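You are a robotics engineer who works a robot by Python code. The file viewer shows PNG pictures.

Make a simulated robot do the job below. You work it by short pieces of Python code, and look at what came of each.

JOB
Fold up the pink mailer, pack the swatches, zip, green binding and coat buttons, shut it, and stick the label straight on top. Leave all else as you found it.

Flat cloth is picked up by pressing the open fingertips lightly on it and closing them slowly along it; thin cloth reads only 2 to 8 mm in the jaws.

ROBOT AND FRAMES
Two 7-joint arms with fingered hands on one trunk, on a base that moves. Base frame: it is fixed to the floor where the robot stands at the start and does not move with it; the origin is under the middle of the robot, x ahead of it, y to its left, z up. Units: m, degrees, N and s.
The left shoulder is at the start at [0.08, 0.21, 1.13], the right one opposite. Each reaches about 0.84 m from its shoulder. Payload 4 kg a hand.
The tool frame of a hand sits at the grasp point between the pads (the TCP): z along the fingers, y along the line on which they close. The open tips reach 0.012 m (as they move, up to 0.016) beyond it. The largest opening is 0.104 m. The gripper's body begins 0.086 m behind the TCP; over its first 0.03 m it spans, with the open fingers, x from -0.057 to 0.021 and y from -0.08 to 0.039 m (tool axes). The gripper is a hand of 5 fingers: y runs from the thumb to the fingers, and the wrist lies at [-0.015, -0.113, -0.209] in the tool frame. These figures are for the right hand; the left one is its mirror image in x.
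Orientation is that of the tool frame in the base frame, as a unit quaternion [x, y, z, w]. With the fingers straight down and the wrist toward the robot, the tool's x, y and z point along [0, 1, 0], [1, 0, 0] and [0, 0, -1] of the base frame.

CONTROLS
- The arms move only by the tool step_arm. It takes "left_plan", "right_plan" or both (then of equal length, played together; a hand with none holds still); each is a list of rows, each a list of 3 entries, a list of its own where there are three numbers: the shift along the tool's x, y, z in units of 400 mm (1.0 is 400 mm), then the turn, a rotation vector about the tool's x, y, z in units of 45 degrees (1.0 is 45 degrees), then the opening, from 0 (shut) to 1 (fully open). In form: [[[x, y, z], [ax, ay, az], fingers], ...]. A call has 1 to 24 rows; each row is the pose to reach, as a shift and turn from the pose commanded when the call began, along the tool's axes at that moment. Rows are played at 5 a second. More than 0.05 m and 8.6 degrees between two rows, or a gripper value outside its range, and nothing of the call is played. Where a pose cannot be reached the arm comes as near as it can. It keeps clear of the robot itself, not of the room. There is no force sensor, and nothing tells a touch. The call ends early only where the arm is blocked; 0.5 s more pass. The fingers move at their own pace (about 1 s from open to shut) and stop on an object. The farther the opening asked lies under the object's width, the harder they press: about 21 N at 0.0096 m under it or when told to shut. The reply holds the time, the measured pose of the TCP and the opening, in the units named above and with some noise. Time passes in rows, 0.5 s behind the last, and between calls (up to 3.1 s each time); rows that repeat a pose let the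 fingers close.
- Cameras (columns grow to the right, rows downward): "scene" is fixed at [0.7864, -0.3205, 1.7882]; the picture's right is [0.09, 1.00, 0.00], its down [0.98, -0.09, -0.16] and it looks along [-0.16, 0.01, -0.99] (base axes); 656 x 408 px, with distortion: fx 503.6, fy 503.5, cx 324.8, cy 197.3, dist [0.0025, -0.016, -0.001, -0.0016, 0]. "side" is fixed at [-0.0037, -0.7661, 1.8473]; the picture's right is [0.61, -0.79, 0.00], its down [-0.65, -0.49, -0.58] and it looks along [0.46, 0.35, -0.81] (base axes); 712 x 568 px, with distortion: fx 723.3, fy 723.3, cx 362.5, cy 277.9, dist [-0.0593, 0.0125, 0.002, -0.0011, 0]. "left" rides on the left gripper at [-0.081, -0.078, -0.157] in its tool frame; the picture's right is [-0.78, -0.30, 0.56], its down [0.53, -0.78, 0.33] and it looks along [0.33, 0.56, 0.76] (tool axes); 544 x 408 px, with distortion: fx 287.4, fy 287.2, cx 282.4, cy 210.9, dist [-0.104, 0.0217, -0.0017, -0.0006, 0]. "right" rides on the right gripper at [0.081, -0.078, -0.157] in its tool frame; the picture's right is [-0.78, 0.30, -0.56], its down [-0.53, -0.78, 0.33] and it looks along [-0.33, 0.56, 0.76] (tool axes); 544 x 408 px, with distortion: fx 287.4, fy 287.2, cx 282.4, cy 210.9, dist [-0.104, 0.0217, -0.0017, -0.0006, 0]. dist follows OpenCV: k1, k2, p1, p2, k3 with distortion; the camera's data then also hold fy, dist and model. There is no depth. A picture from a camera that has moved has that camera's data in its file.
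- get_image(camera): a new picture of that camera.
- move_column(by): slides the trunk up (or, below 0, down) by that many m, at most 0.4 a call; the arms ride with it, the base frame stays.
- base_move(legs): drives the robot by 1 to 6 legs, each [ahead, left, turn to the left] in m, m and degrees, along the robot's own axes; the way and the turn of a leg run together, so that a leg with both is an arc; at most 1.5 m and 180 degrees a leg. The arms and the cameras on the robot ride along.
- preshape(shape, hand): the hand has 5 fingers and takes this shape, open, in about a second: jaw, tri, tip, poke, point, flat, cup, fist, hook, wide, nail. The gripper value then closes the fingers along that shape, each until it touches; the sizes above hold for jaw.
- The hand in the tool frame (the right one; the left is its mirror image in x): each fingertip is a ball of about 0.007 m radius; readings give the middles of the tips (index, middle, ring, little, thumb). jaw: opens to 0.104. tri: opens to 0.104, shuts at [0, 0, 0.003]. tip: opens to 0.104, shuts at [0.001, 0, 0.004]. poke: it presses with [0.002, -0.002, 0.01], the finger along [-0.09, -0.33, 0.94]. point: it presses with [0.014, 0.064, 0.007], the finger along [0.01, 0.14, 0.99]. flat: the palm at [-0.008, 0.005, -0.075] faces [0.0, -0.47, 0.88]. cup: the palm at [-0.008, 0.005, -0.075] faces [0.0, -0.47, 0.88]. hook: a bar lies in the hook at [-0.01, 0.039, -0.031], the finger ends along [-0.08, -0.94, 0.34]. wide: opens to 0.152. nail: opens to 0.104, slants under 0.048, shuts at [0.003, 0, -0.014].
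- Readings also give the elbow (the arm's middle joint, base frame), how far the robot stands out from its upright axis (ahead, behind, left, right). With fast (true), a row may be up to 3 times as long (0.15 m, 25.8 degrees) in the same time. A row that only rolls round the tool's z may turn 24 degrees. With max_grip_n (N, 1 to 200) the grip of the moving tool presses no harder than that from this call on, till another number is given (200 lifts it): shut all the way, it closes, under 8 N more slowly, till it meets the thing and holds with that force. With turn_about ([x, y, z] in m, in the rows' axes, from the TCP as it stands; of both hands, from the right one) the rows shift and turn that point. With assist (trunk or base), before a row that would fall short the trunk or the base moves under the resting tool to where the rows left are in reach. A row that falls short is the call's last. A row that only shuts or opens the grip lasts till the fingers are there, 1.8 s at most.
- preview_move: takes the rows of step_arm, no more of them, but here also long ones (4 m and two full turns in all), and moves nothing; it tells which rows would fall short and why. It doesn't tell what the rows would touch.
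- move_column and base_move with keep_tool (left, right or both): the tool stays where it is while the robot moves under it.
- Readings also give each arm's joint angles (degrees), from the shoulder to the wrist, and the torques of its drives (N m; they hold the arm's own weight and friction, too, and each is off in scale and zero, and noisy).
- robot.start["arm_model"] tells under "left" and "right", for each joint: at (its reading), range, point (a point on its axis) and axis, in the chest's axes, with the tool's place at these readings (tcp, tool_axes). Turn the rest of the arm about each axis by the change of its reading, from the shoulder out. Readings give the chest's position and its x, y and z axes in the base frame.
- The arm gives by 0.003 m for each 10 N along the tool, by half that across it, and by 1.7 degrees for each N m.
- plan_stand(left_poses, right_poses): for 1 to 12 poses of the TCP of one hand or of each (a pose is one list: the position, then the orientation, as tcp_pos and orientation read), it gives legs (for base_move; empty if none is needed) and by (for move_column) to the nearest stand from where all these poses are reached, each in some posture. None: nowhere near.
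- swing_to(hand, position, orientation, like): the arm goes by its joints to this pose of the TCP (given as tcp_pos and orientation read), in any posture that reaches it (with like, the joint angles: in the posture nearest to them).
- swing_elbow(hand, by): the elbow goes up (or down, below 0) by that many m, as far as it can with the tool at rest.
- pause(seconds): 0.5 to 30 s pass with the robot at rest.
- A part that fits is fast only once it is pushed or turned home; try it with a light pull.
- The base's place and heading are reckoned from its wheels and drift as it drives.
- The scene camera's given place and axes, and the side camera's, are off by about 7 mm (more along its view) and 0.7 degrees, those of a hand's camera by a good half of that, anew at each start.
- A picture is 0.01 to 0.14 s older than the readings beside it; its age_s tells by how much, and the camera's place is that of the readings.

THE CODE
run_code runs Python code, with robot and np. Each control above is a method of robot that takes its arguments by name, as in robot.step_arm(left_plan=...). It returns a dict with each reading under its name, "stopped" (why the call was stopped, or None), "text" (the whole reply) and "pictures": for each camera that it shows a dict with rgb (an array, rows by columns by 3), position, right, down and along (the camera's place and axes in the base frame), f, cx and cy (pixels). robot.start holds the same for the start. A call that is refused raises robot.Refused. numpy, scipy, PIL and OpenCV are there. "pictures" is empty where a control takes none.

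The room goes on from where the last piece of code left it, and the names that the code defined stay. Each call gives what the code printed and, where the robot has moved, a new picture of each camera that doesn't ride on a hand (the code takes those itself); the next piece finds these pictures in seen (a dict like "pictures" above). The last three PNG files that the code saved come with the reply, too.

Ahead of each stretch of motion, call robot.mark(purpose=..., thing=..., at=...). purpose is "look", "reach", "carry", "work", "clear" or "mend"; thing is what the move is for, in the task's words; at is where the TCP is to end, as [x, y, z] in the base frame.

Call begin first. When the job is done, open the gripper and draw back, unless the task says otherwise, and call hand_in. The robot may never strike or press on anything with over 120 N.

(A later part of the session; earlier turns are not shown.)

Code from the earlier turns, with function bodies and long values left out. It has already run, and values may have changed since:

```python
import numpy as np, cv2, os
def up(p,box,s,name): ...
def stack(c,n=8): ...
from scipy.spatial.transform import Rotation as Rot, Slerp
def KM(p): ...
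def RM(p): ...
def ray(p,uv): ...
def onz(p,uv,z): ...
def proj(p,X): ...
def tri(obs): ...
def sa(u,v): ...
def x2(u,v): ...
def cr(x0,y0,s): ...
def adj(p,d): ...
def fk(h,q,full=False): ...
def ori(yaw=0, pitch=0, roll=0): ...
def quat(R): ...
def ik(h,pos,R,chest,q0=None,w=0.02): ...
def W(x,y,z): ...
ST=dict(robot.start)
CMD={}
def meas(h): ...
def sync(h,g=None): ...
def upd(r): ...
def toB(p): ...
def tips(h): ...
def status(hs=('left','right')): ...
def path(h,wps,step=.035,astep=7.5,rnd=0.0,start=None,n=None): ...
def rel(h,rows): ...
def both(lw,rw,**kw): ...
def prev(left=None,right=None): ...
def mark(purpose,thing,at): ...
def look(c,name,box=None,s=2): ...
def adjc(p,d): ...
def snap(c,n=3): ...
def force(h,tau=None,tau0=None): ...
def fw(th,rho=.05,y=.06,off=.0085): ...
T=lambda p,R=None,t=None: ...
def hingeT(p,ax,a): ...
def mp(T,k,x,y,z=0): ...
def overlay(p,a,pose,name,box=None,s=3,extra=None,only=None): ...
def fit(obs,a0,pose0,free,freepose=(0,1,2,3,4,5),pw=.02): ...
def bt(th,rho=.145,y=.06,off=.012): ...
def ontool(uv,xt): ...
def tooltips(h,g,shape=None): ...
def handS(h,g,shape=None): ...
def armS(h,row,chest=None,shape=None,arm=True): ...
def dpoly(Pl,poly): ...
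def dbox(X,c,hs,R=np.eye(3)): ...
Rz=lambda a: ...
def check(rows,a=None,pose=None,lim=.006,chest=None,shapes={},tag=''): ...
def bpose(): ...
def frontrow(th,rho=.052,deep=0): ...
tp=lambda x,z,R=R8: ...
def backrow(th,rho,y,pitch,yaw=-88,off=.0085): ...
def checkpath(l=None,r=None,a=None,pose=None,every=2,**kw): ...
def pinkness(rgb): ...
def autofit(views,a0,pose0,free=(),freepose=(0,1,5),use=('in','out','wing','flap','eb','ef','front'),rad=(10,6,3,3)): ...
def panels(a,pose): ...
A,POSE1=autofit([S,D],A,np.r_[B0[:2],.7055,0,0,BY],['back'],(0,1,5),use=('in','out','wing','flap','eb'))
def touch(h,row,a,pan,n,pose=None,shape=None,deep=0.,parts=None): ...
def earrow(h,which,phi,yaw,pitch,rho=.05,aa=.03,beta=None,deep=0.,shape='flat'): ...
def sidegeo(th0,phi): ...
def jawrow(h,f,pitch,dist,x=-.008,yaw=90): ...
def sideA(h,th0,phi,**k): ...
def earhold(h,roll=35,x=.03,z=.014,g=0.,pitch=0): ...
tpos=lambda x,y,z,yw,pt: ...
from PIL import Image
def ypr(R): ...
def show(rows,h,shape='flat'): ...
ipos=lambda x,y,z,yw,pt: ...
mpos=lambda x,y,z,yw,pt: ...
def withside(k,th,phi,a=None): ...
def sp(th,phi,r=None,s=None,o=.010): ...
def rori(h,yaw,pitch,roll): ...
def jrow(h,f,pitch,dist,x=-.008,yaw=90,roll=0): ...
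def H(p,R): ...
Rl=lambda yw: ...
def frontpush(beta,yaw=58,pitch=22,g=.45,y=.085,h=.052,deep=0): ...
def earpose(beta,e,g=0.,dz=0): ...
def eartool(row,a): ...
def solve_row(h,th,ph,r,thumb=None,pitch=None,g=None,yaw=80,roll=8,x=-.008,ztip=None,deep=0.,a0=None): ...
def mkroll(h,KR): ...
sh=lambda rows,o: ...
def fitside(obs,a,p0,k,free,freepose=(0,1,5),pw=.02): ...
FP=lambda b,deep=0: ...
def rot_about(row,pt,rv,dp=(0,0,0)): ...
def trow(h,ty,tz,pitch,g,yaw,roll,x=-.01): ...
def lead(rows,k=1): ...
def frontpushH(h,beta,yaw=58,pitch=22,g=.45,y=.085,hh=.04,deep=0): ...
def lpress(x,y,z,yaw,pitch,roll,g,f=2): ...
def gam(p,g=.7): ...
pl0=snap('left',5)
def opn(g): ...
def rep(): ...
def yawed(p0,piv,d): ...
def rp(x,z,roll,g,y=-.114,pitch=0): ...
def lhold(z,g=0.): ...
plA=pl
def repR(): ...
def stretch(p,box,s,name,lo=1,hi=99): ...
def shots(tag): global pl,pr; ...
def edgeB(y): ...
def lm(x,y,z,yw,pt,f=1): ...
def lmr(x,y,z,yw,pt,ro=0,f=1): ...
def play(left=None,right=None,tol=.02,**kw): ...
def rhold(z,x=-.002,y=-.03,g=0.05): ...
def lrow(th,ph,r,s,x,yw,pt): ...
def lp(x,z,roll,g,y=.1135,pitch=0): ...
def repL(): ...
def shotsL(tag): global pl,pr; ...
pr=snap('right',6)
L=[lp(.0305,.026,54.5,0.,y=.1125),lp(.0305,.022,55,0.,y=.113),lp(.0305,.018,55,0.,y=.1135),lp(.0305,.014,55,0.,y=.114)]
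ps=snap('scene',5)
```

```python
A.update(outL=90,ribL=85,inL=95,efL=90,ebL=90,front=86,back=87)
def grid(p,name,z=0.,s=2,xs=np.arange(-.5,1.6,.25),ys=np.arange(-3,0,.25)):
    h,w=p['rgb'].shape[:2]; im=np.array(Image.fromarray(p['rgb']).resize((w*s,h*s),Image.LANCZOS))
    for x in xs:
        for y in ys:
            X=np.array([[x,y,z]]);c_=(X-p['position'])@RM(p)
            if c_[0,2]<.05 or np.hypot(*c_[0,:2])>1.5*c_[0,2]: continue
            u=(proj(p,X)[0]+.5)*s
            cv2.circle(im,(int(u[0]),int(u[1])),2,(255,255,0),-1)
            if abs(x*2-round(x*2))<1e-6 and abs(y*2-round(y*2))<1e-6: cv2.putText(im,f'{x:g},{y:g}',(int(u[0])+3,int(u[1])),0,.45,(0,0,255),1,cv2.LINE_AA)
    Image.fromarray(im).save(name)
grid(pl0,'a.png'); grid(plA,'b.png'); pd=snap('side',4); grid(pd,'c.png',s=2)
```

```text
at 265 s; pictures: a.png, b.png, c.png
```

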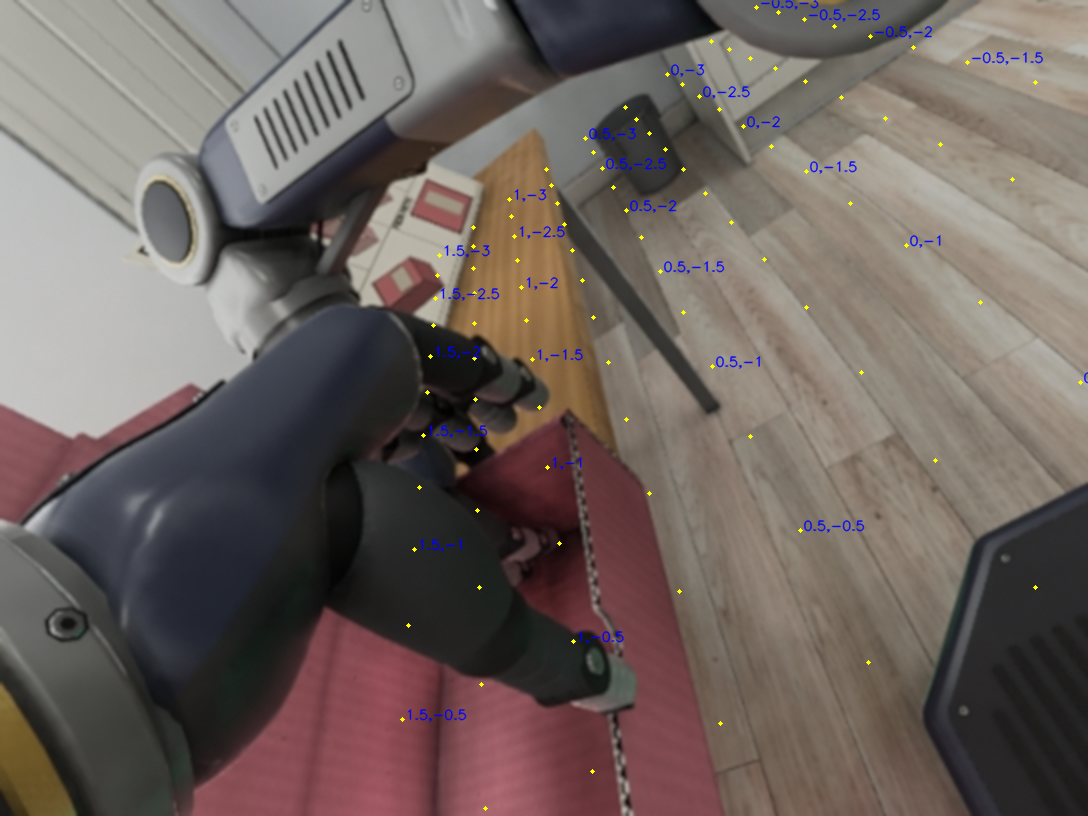

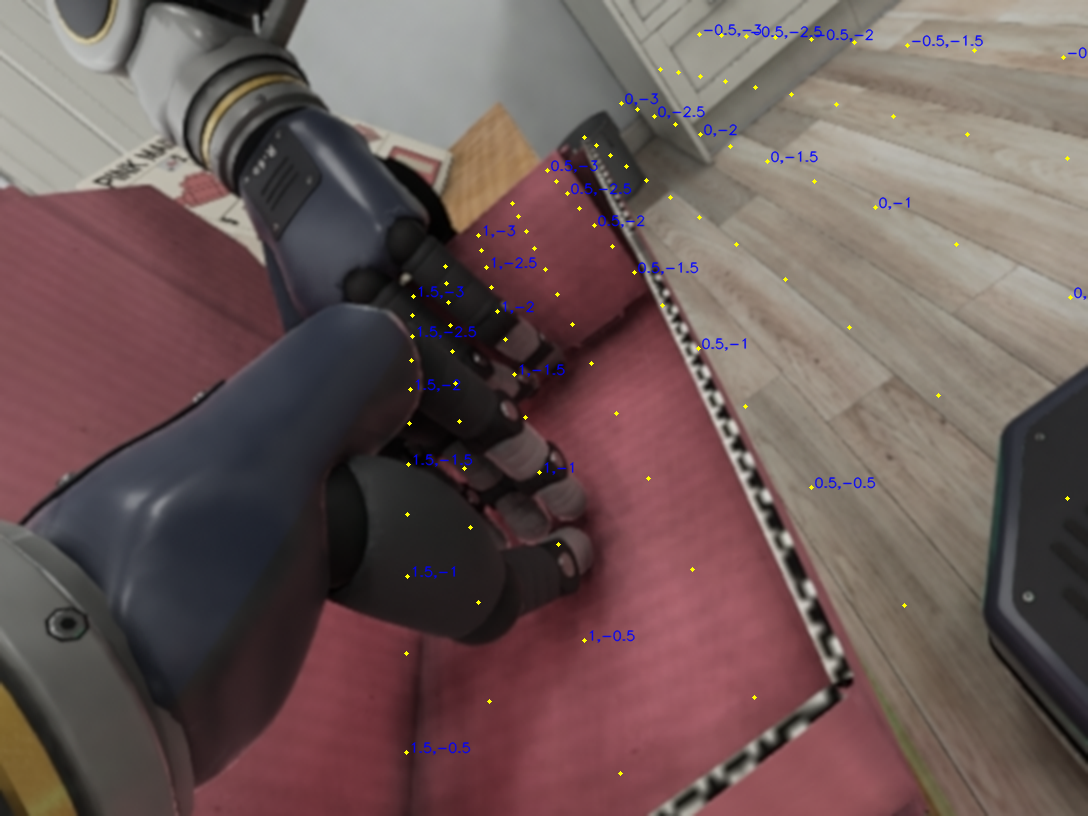

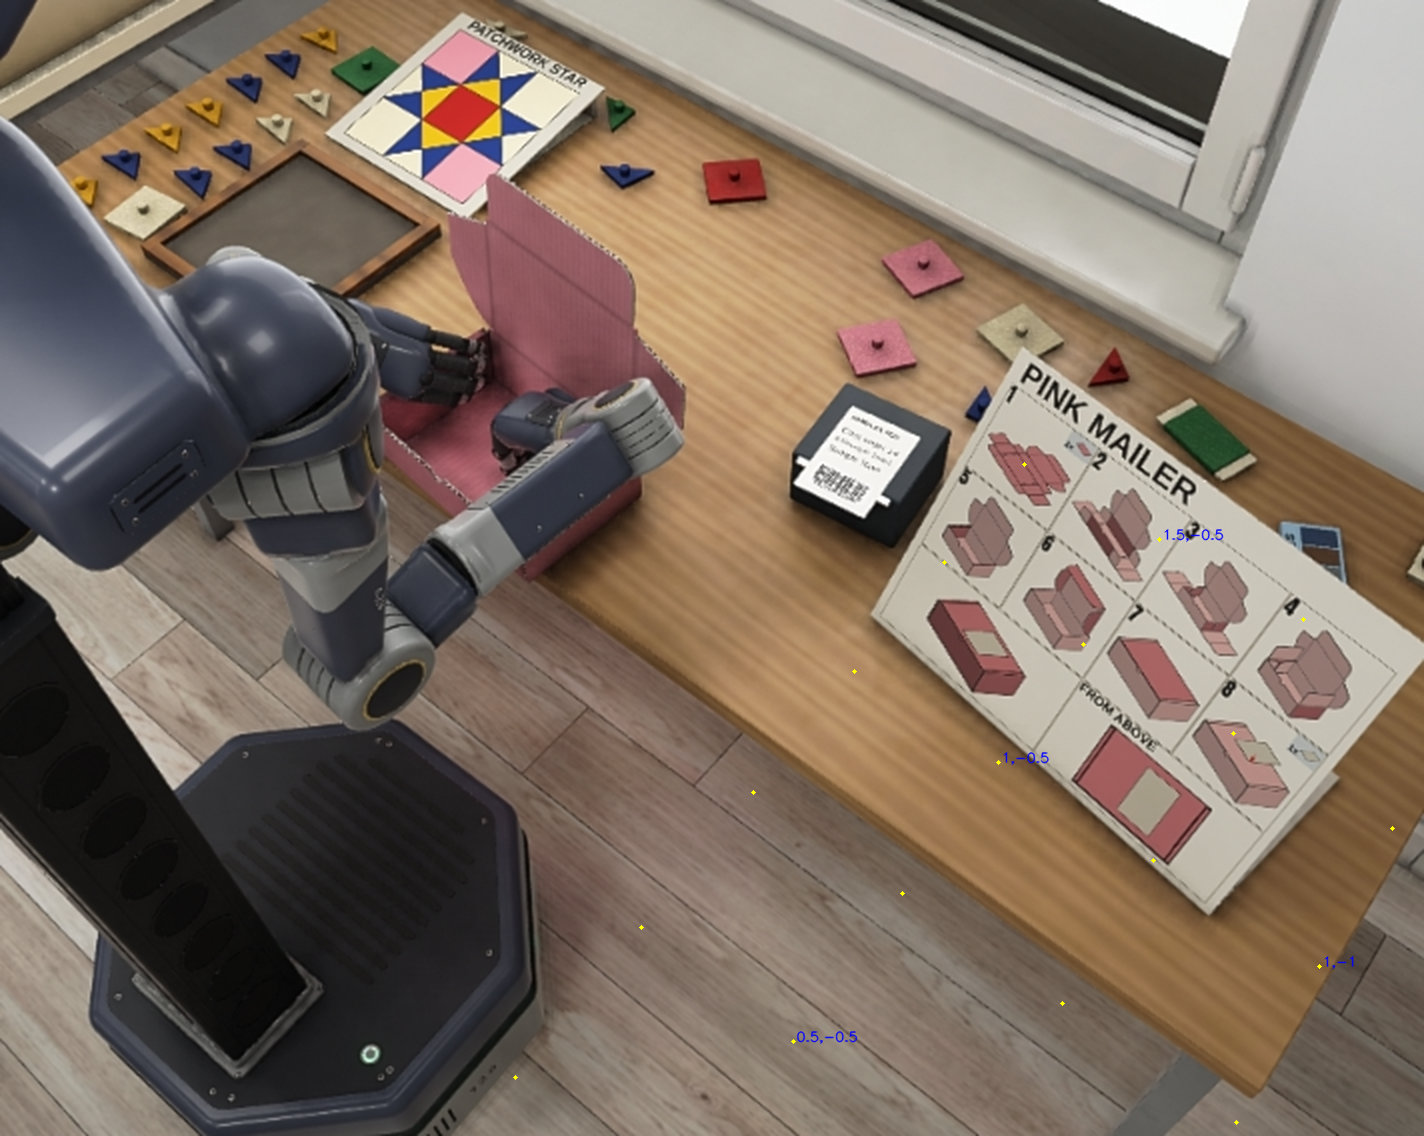

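```python
c=cr(360,110,5)
obs=[(ps,c(203,111),('front',-.145,-.1133,-.0014)),(ps,c(745,131),('front',-.145,.1133,-.0014)),(ps,c(88,485),('wingR',.261,-.166)),(ps,c(1024,510),('wingL',.261,.166)),(ps,c(168,505),('outR',.0755,-.117,-.0028)),
 (pr,x2(176,680),('outR',-.0755,-.117,-.0028)),(pr,x2(210,556),('front',-.145,-.1133,-.0028)),(pr,x2(581,86),('front',-.145,.1133,-.0014)),(pr,x2(237,592),('outR',-.0755,-.1865,-.0028))]
a,p1=fit(obs,A,bpose(),['front','back','outR'],(0,1,5),pw=.05)
overlay(gam(pr,.7),a,p1,'r.png',None,2,only=('out','rib','in','front'))
B0=p1[:3].copy();BY=float(p1[5]);A.update(a);print(toB(meas('right')[0]),toB(meas('left')[0]))
Rp=rori('right',90,-12,3)
def rpress(z): return [W(-.003,-.1175,z),Rp,.05]
r0=CMD['right']
R=path('right',[(r0[0]+np.array([0,0,.092]),rori('right',90,2,3),.05),rpress(.103),rpress(.089)],rnd=.6,step=.028)+[rpress(.083),rpress(.078),rpress(.072)]
homeL=[np.array([.55,.23,.93]),ori(-30,5),.6]
L=path('left',[(W(.02,.1135,.105),rori('left',88,2,36),.35),(W(-.03,.17,.17),rori('left',65,5,15),.5),homeL],rnd=.8,n=len(R))
checkpath(L,R,A,bpose(),lim=.006,every=1); prev(L,R)
```

```text
{'front': np.float64(88.1), 'back': np.float64(84.5), 'outR': np.float64(92.9)} [ 0.5954 -0.0363  0.7048  0.      0.     -7.045 ] res [0.4 0.6 1.9 0.6 1.5 3.9 1.2 1.6 0.3]
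[ 0.0023 -0.0335  0.0122] [0.032  0.1125 0.0368]
0 hands middle-middle 60
1 hands middle-middle 68
2 hands middle-middle 82
3 hands middle-middle 114
4 hands index-middle 159
5 right IK [ -40.   13.   47.  107.   19. -112.  -82.] 0.0 0.0 | hands index-middle 202
6 r/outR:indexTip+6 | r/ribR:indexTip+3,middleTip+4 | r/inR:indexTip+4,middleTip+5 | hands index-palm 238
7 r/outR:indexTip+1,middleTip+1 | r/ribR:indexTip-3,middleTip-2,ringTip+2 | r/inR:indexTip-1,middleTip-0,ringTip+4 | hands index-palm 262
8 r/outR:indexTip-2,middleTip-2,ringTip+2 | r/ribR:indexTip-8,middleTip-7,ringTip-3,index+4 | r/inR:indexTip-5,middleTip-4,ringTip-1,index+4 | hands forearm-forearm 281
9 left IK [  33.    7.   -1.  135.   40. -113.  -36.] 0.0 0.0 | r/efR:indexTip+4 | r/ebR:ringTip+3,middleTip+3 | r/outR:middleTip-2,indexTip-2,ringTip-1,thumbTip+5 | r/ribR:ringTip-8,middleTip-4,indexTip-3,index+1 | r/inR:ringTip-7,indexTip-5,middleTip-5,index-0 | hands forearm-forearm 292
left every row is in reach
left fingertips at the last pose, as now bent (base frame): [[0.568, 0.213, 0.928], [0.577, 0.228, 0.928], [0.585, 0.242, 0.932], [0.593, 0.254, 0.944], [0.532, 0.241, 0.925]]
right every row is in reach
right fingertips at the last pose, as now bent (base frame): [[0.574, -0.143, 0.77], [0.59, -0.145, 0.771], [0.607, -0.146, 0.776], [0.621, -0.144, 0.788], [0.577, -0.163, 0.776]]
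at 265 s; pictures: scene, side, r.png
```

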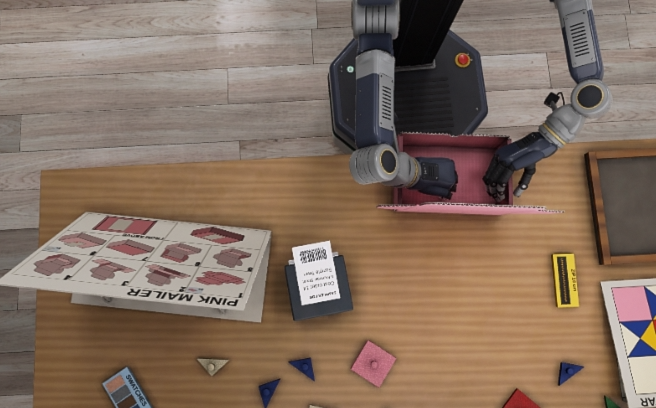

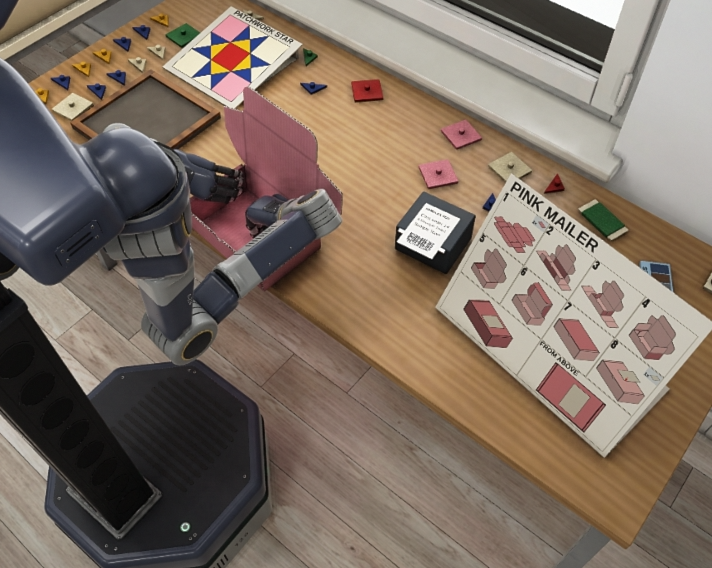

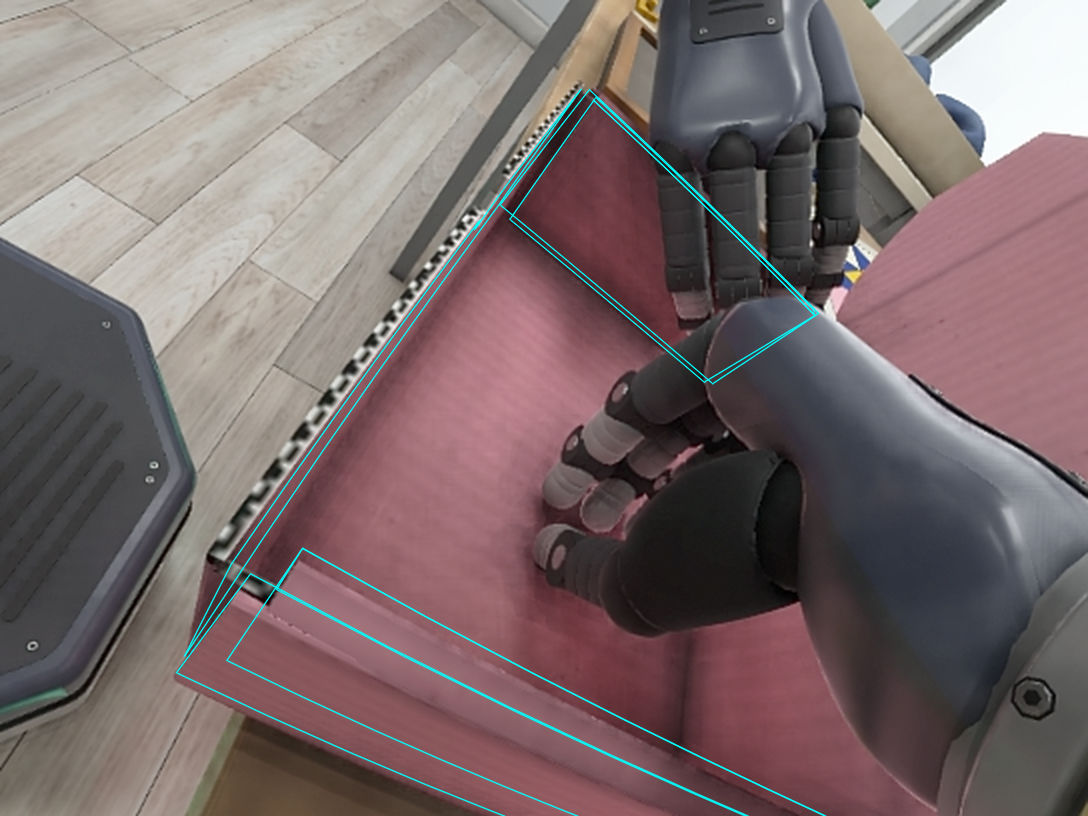

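```python
e1=toB(onz(pr,x2(299,563),B0[2]+.074));e2=toB(onz(pr,x2(640,735),B0[2]+.074));print(e1,e2)
def steps(h,rows):
    K=[CMD[h]]+rows;return round(max(np.linalg.norm(b[0]-a[0]) for a,b in zip(K,K[1:])),3),round(max(np.degrees(Rot.from_matrix(b[1]@a[1].T).magnitude()) for a,b in zip(K,K[1:])),1)
ye=(e1[1]+e2[1])/2
def rpress(z): return [W(-.003,ye-.002-.0086,z),Rp,.05]
R=path('right',[(r0[0]+np.array([0,0,.09]),rori('right',90,2,3),.05),rpress(.101),rpress(.089)],rnd=.6,step=.025)+[rpress(.083),rpress(.078),rpress(.072)]
homeL=[np.array([.55,.22,.87]),ori(-35,0),.6]
L=path('left',[(W(.02,.1135,.105),rori('left',88,2,36),.35),(W(-.03,.17,.15),rori('left',65,3,15),.5),homeL],rnd=.8,n=len(R)+1)
print(steps('left',L),steps('right',R))
mark('work','pink mailer: press the right tabs home',rpress(.072)[0])
play(L,R); status(['right']); print([toB(t).round(4) for t in tips('right')])
pr=snap('right',4); pl=snap('left',4); up(gam(pr,.7),(100,100,400,340),3,'r.png'); up(gam(pl,.8),(0,0,544,408),2,'l.png')
```

```text
[-0.0711 -0.1105  0.074 ] [-0.0086 -0.1097  0.074 ]
(np.float64(0.034), np.float64(7.2)) (np.float64(0.024), np.float64(3.8))
t 268.2 stopped None chest [0.2084, 0.0014, 1.1792]
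right tcp [ 0.579  -0.1544  0.7858] B [-0.0018 -0.1192  0.081 ] err mm [1.3 1.4 9. ] ang [ 0.4 -0.4 -0.1] w 0.0045
   q [-38.2, 8.8, 44.9, 106.4, 20.4, -108.0, -83.1] tau [0.77, 0.17, 0.71, 0.01, -0.79, -0.09, -0.13] elbow [0.3054, -0.1776, 0.8827]
[array([-0.0081, -0.1123,  0.0752]), array([ 0.0096, -0.1111,  0.0761]), array([ 0.0266, -0.1093,  0.0801]), array([ 0.04  , -0.1052,  0.093 ]), array([-0.002 , -0.1292,  0.0798])]
at 268 s; pictures: scene, side, r.png, l.png
```

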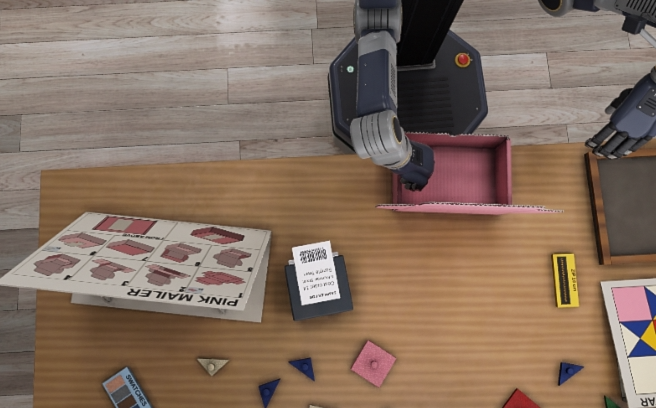

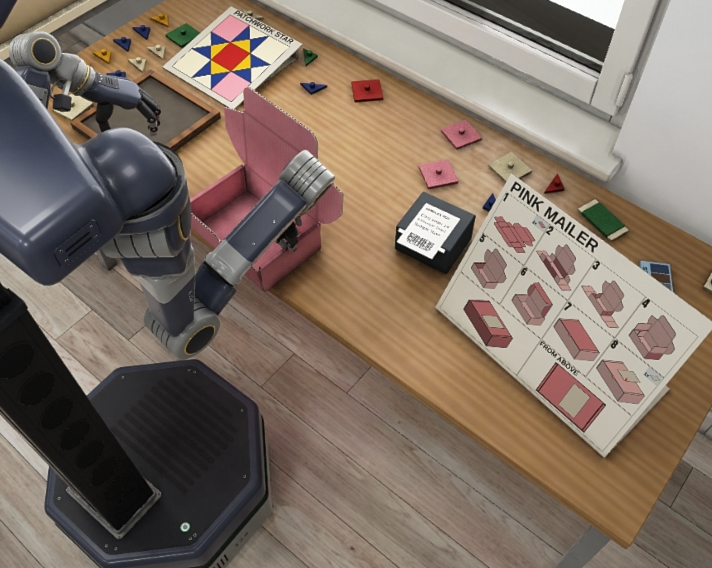

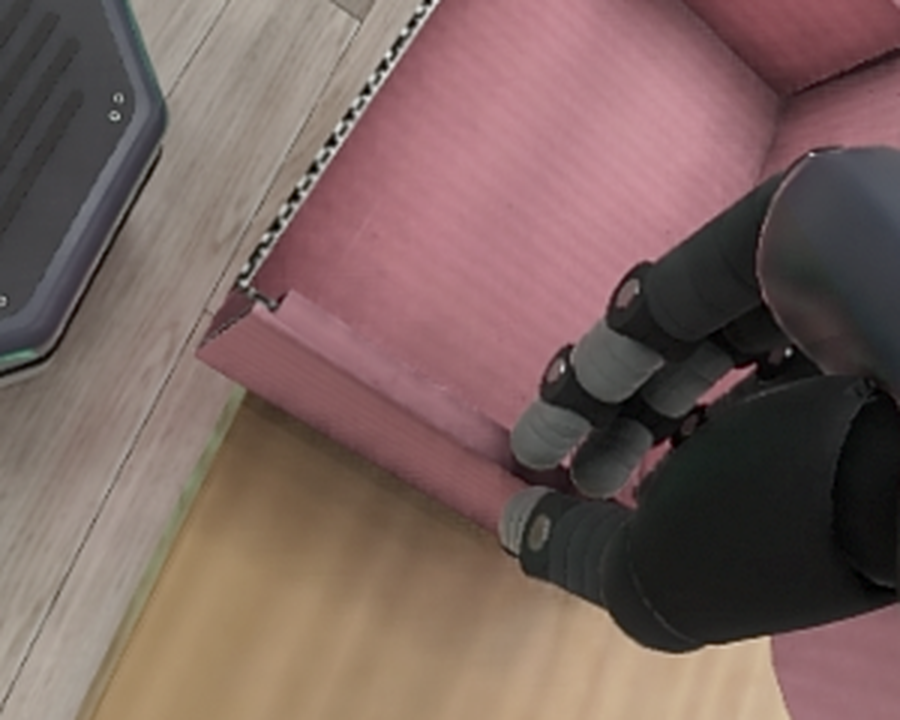

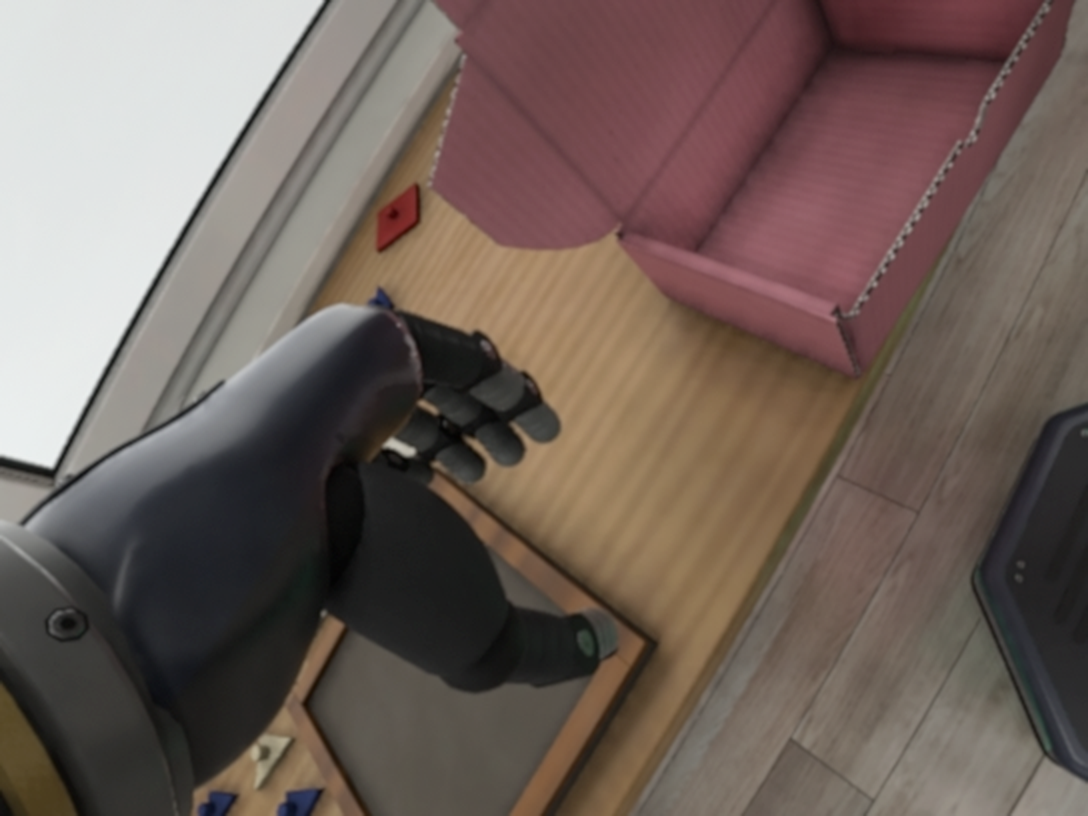

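```python
pA=snap('left',10)
play(right=[rpress(.069),rpress(.066)]); print([toB(t).round(4) for t in tips('right')[:3]],ST['right_joint torques']); pB=snap('left',10)
homeR=[np.array([.54,-.22,.87]),ori(35,0),.6]
R=[rpress(.078),rpress(.092)]; R+=path('right',[(rpress(.115)[0]+np.array([-.005,-.01,0]),None,.15),homeR],start=R[-1],rnd=.8,step=.03)
checkpath(None,R,A,bpose(),lim=.01,every=2)
mark('clear','pink mailer',homeR[0])
play(right=R); pC=snap('left',10); status()
ims=[]
for p in (pA,pB,pC):
    stretch(p,(405,0,525,50),8,'t.png',.2,97); ims.append(np.array(Image.open('t.png')))
Image.fromarray(np.concatenate(ims,0)).save('l.png'); ps=snap('scene',5); up(gam(ps,.8),(360,110,590,230),5,'s.png')
```

```text
[array([-0.0082, -0.1041,  0.0638]), array([ 0.009 , -0.1171,  0.0745]), array([ 0.0268, -0.109 ,  0.0725])] [-0.2, -0.8, -0.09, 0.34, -0.66, -0.52, 0.05]
0 r/efR:indexTip+8 | r/ebR:ringTip+6,middleTip+7 | r/outR:indexTip-5,middleTip-5,ringTip+0,index+8 | r/ribR:indexTip-8,middleTip-7,ringTip-3,index+1 | r/inR:indexTip-2,middleTip-1,ringTip-0,index+2 | hands forearm-forearm 273
2 right IK [ -16.   10.   23.  110.   23. -114.  -80.] 0.1 0.0 | hands forearm-forearm 289
4 right IK [ -33.    9.   48.  116.   24. -114.  -73.] 0.0 0.0 | hands forearm-forearm 274
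6 hands forearm-forearm 284
8 hands forearm-forearm 299
9 hands forearm-forearm 304
t 272.1 stopped None chest [0.21, -0.0006, 1.1795]
left tcp [0.5527 0.2185 0.8701] B [-0.0737  0.2477  0.1653] err mm [ 2.7 -1.5  0.1] ang [-0.   0.3  0. ] w 0.0604
   q [31.5, -0.9, -5.9, 128.9, 32.7, -105.2, -45.3] tau [-0.42, 4.11, -0.25, 4.53, 0.58, 0.61, 0.06] elbow [0.2665, 0.1965, 0.8803]
right tcp [ 0.5404 -0.2206  0.8712] B [-0.032  -0.1896  0.1664] err mm [ 0.4 -0.6  1.2] ang [-0.1 -0.1 -0. ] w 0.0607
   q [-21.3, -5.3, 47.0, 131.1, 36.4, -103.1, -43.7] tau [0.03, 2.19, 0.4, 4.49, 0.5, 0.38, 0.06] elbow [0.246, -0.2099, 0.8832]
at 272 s; pictures: scene, side, t.png, l.png, s.png
```

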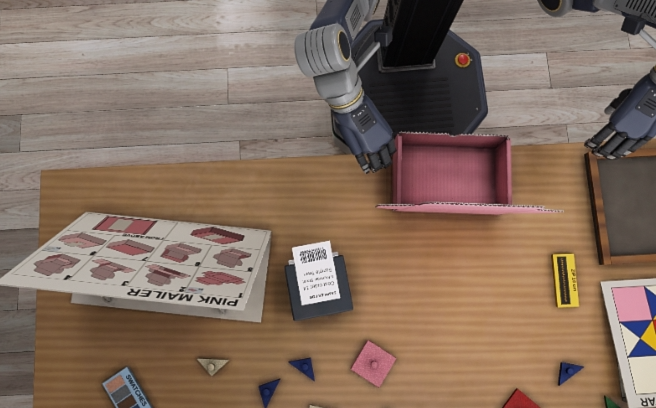

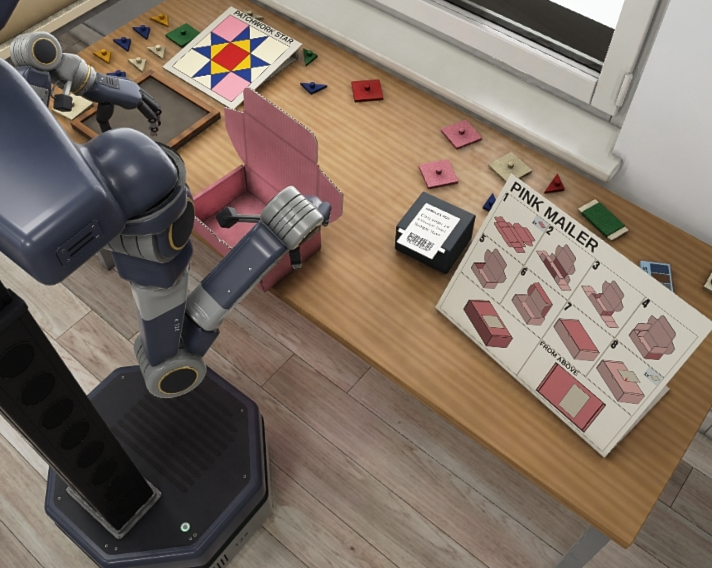

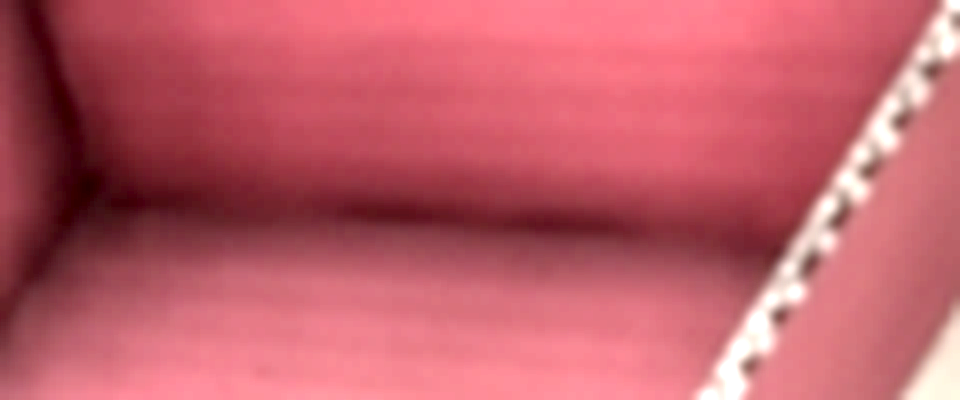

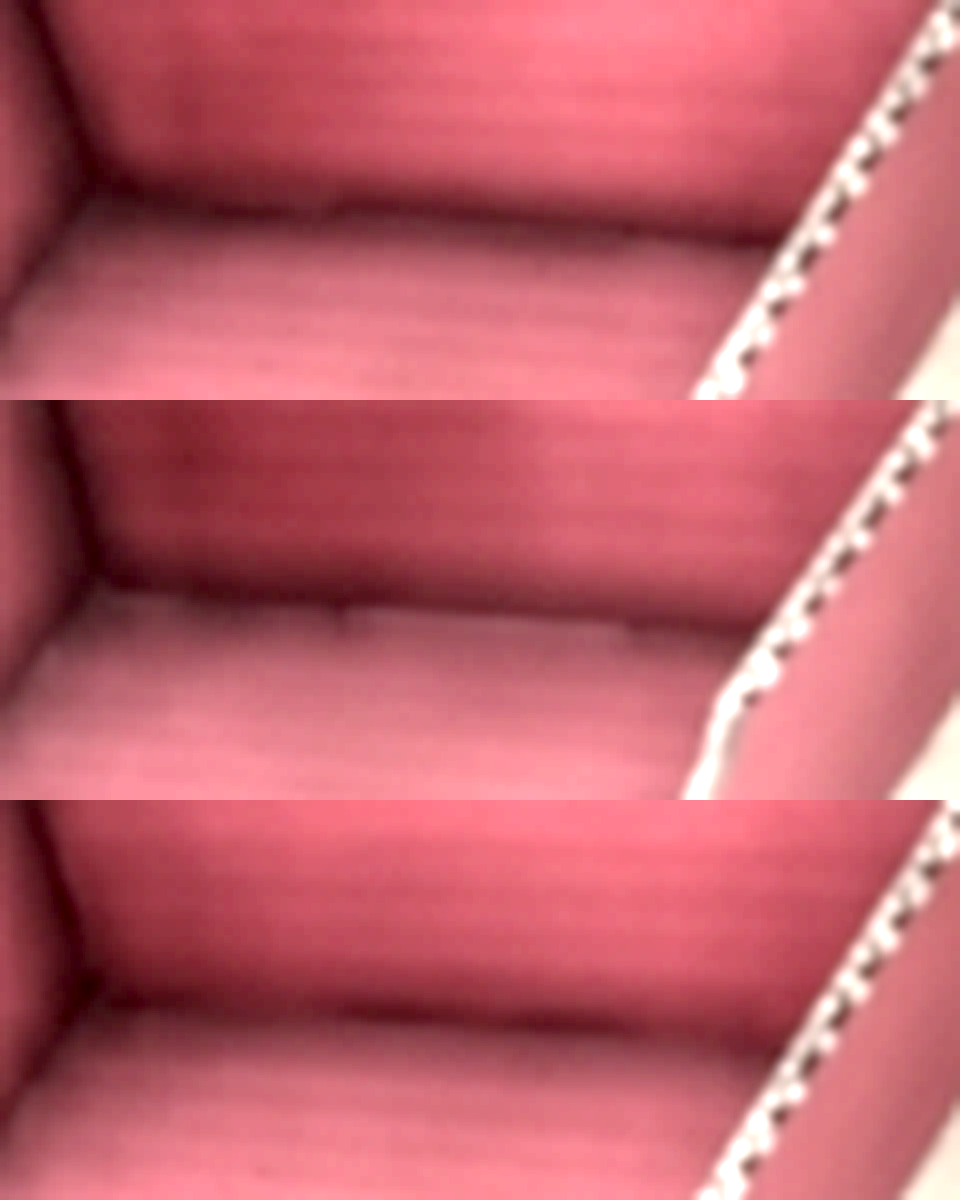

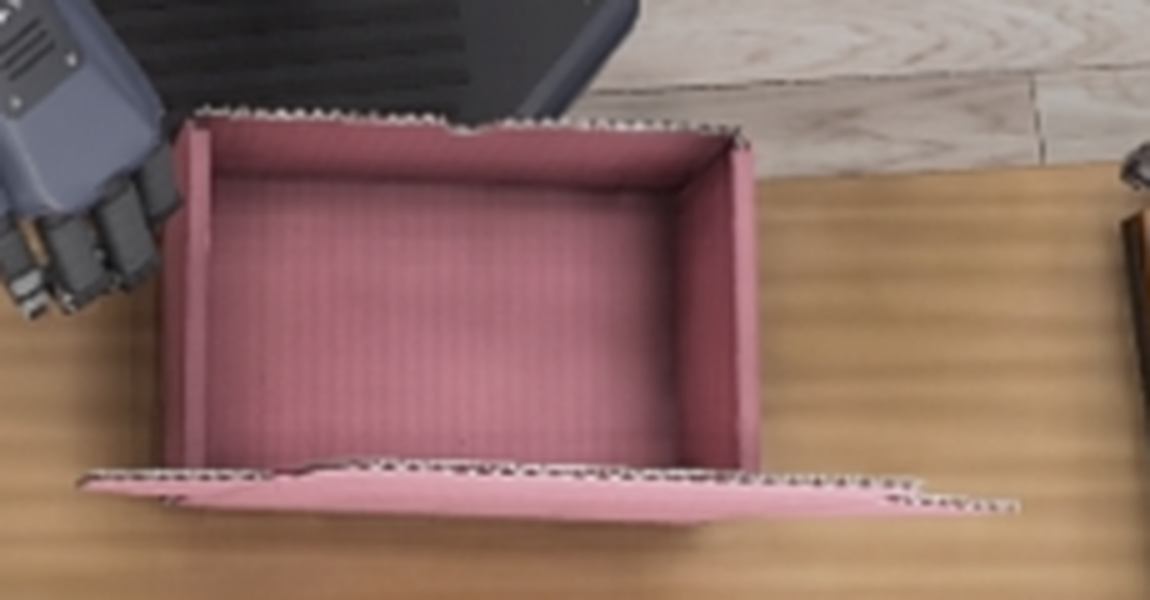

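```python
def leg(a,b):
    d=Rz(-a[2])[:2,:2]@(np.array(b[:2])-a[:2]);t=np.radians(b[2]-a[2])
    if abs(t)>1e-6: d=np.linalg.solve(np.array([[np.sin(t),-(1-np.cos(t))],[1-np.cos(t),np.sin(t)]])/t,d)
    return [float(d[0]),float(d[1]),float(b[2]-a[2])]
def drive(pts,**kw):
    P=[np.array(ST['robot x, y, heading'],float)]+[np.array(p,float) for p in pts]
    r=upd(robot.base_move(legs=[leg(a,b) for a,b in zip(P,P[1:])],**kw))
    for h in CMD: sync(h)
    print('drive',r['stopped'],ST['robot x, y, heading'],'t',ST['t'],[l for l in r['text'].split('\n') if not l.startswith(('t:','left','right','trunk travel','robot x','stands out','chest '))])
def column(by,**kw):
    r=upd(robot.move_column(by=by,**kw))
    for h in CMD: sync(h)
    print('column',r['stopped'],ST['chest position'])
mark('reach','swatches and green binding',[.78,-1.2,1.03])
column(.17)
drive([(.12,-.85,10),(.40,-1.30,50)])
pl=look('left','l.png'); pr=look('right','r.png')
```

```text
column None [0.2102, 0.0005, 1.349]
drive None [0.4168, -1.2994, 50.4] t 282.3 []
at 282 s; pictures: scene, side, l.png, r.png
```

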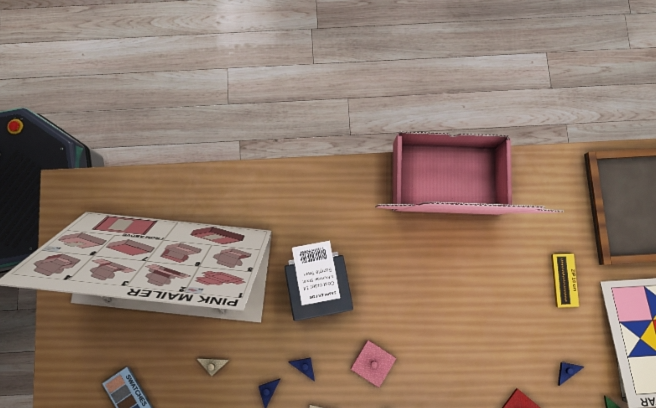

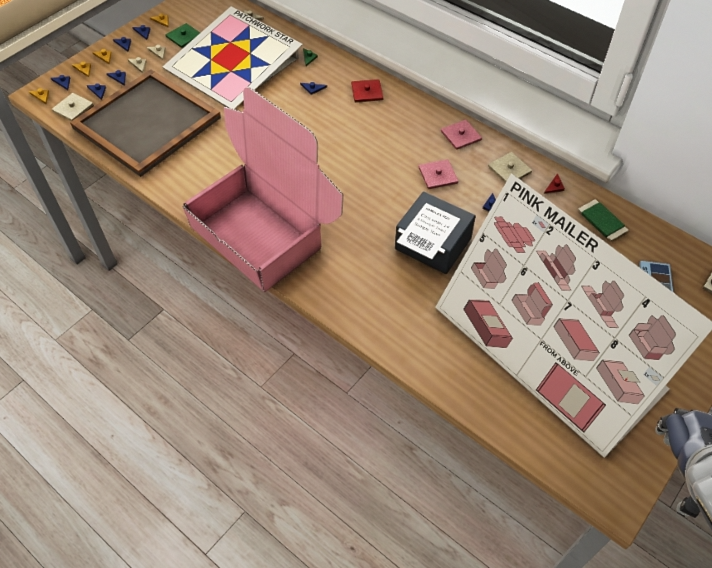

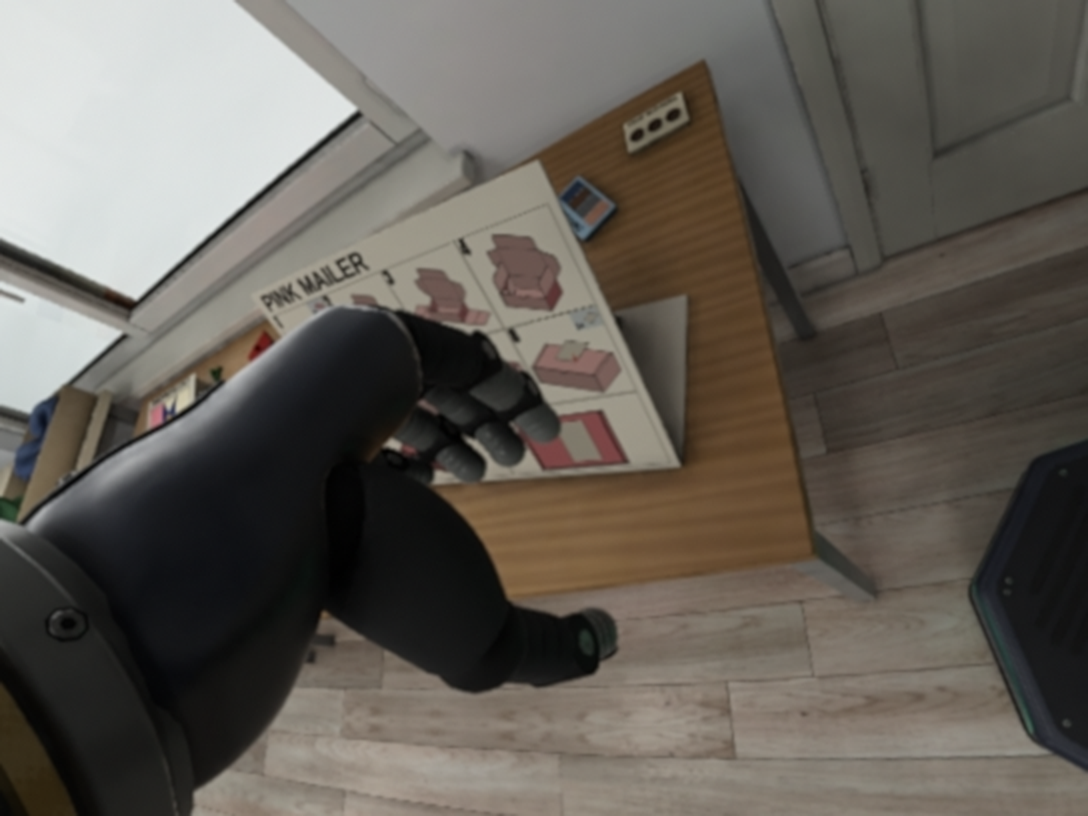

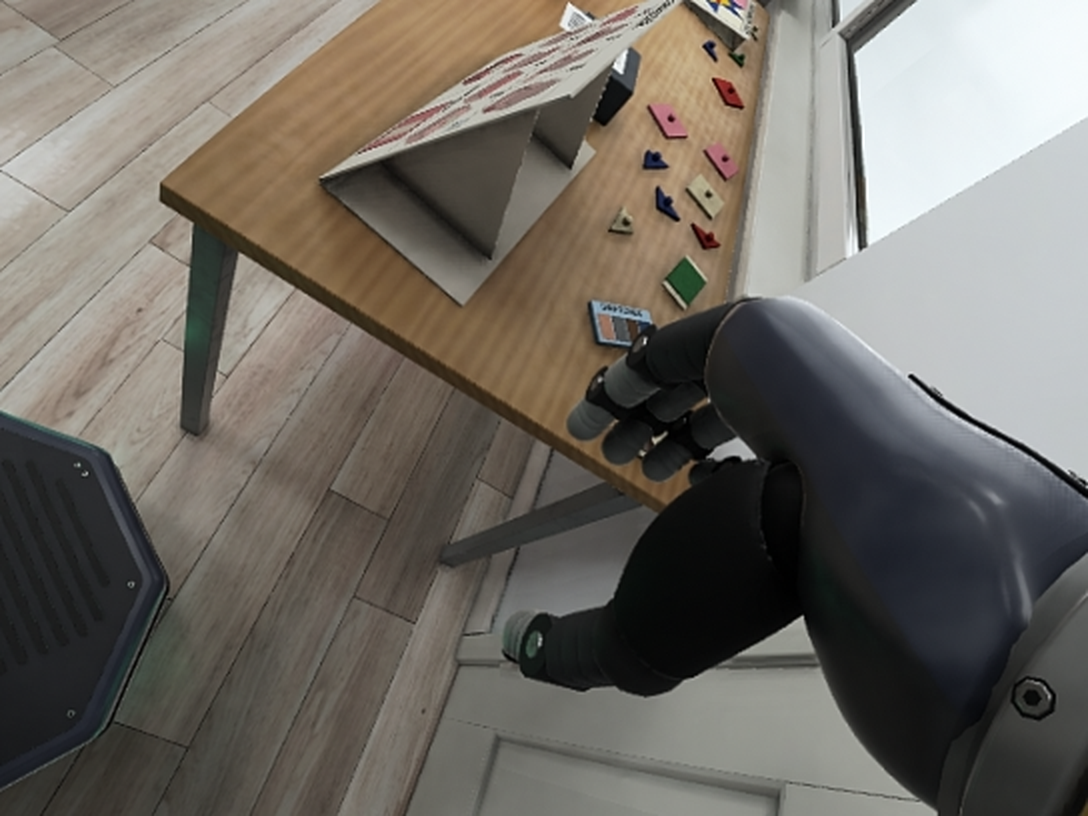

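```python
pl=snap('left',8); pr=snap('right',8); pd=snap('side',6); ps=snap('scene',6)
up(gam(pl,.7),(265,25,365,130),9,'l.png'); up(gam(pr,.8),(280,115,370,185),10,'r.png'); up(pd,(565,185,712,310),7,'c.png')
print('table FR corner: right',onz(pr,x2(162,183),.702),'left',onz(pl,x2(815,552),.702),'side',onz(pd,x2(1263,1088),.702),'scene',onz(ps,(40.5,169.5),.702))
print('card corner: right',onz(pr,x2(320,179),.704),'left',onz(pl,x2(681,466),.704),'side',onz(pd,x2(1211,913),.704))
print('card foot: right',onz(pr,x2(462,304),.704),'left',onz(pl,x2(688,296),.704),'scene',onz(ps,(71,302),.704))
print('table BR',onz(pl,x2(704,60),.702),'legs',onz(pr,x2(195,432),0),onz(pr,x2(445,562),0),onz(pl,x2(808,338),0),'wall',onz(pl,x2(800,294),0),onz(pl,x2(1000,228),0))
```

```text
table FR corner: right [ 0.5017 -0.9174  0.702 ] left [ 0.5039 -0.9206  0.702 ] side [ 0.4997 -0.9178  0.702 ] scene [ 0.497  -0.9225  0.702 ]
card corner: right [ 0.604  -0.8152  0.704 ] left [ 0.6084 -0.8191  0.704 ] side [ 0.6045 -0.8187  0.704 ]
card foot: right [ 0.7907 -0.8567  0.704 ] left [ 0.7933 -0.8596  0.704 ] scene [ 0.7893 -0.8575  0.704 ]
table BR [ 1.146  -0.9503  0.702 ] legs [ 0.5478 -0.8941  0.    ] [ 1.1074 -0.9246  0.    ] [ 1.0947 -0.9117  0.    ] wall [ 1.2125 -0.9241  0.    ] [ 1.1862 -1.3387  0.    ]
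at 282 s; pictures: l.png, r.png, c.png
```

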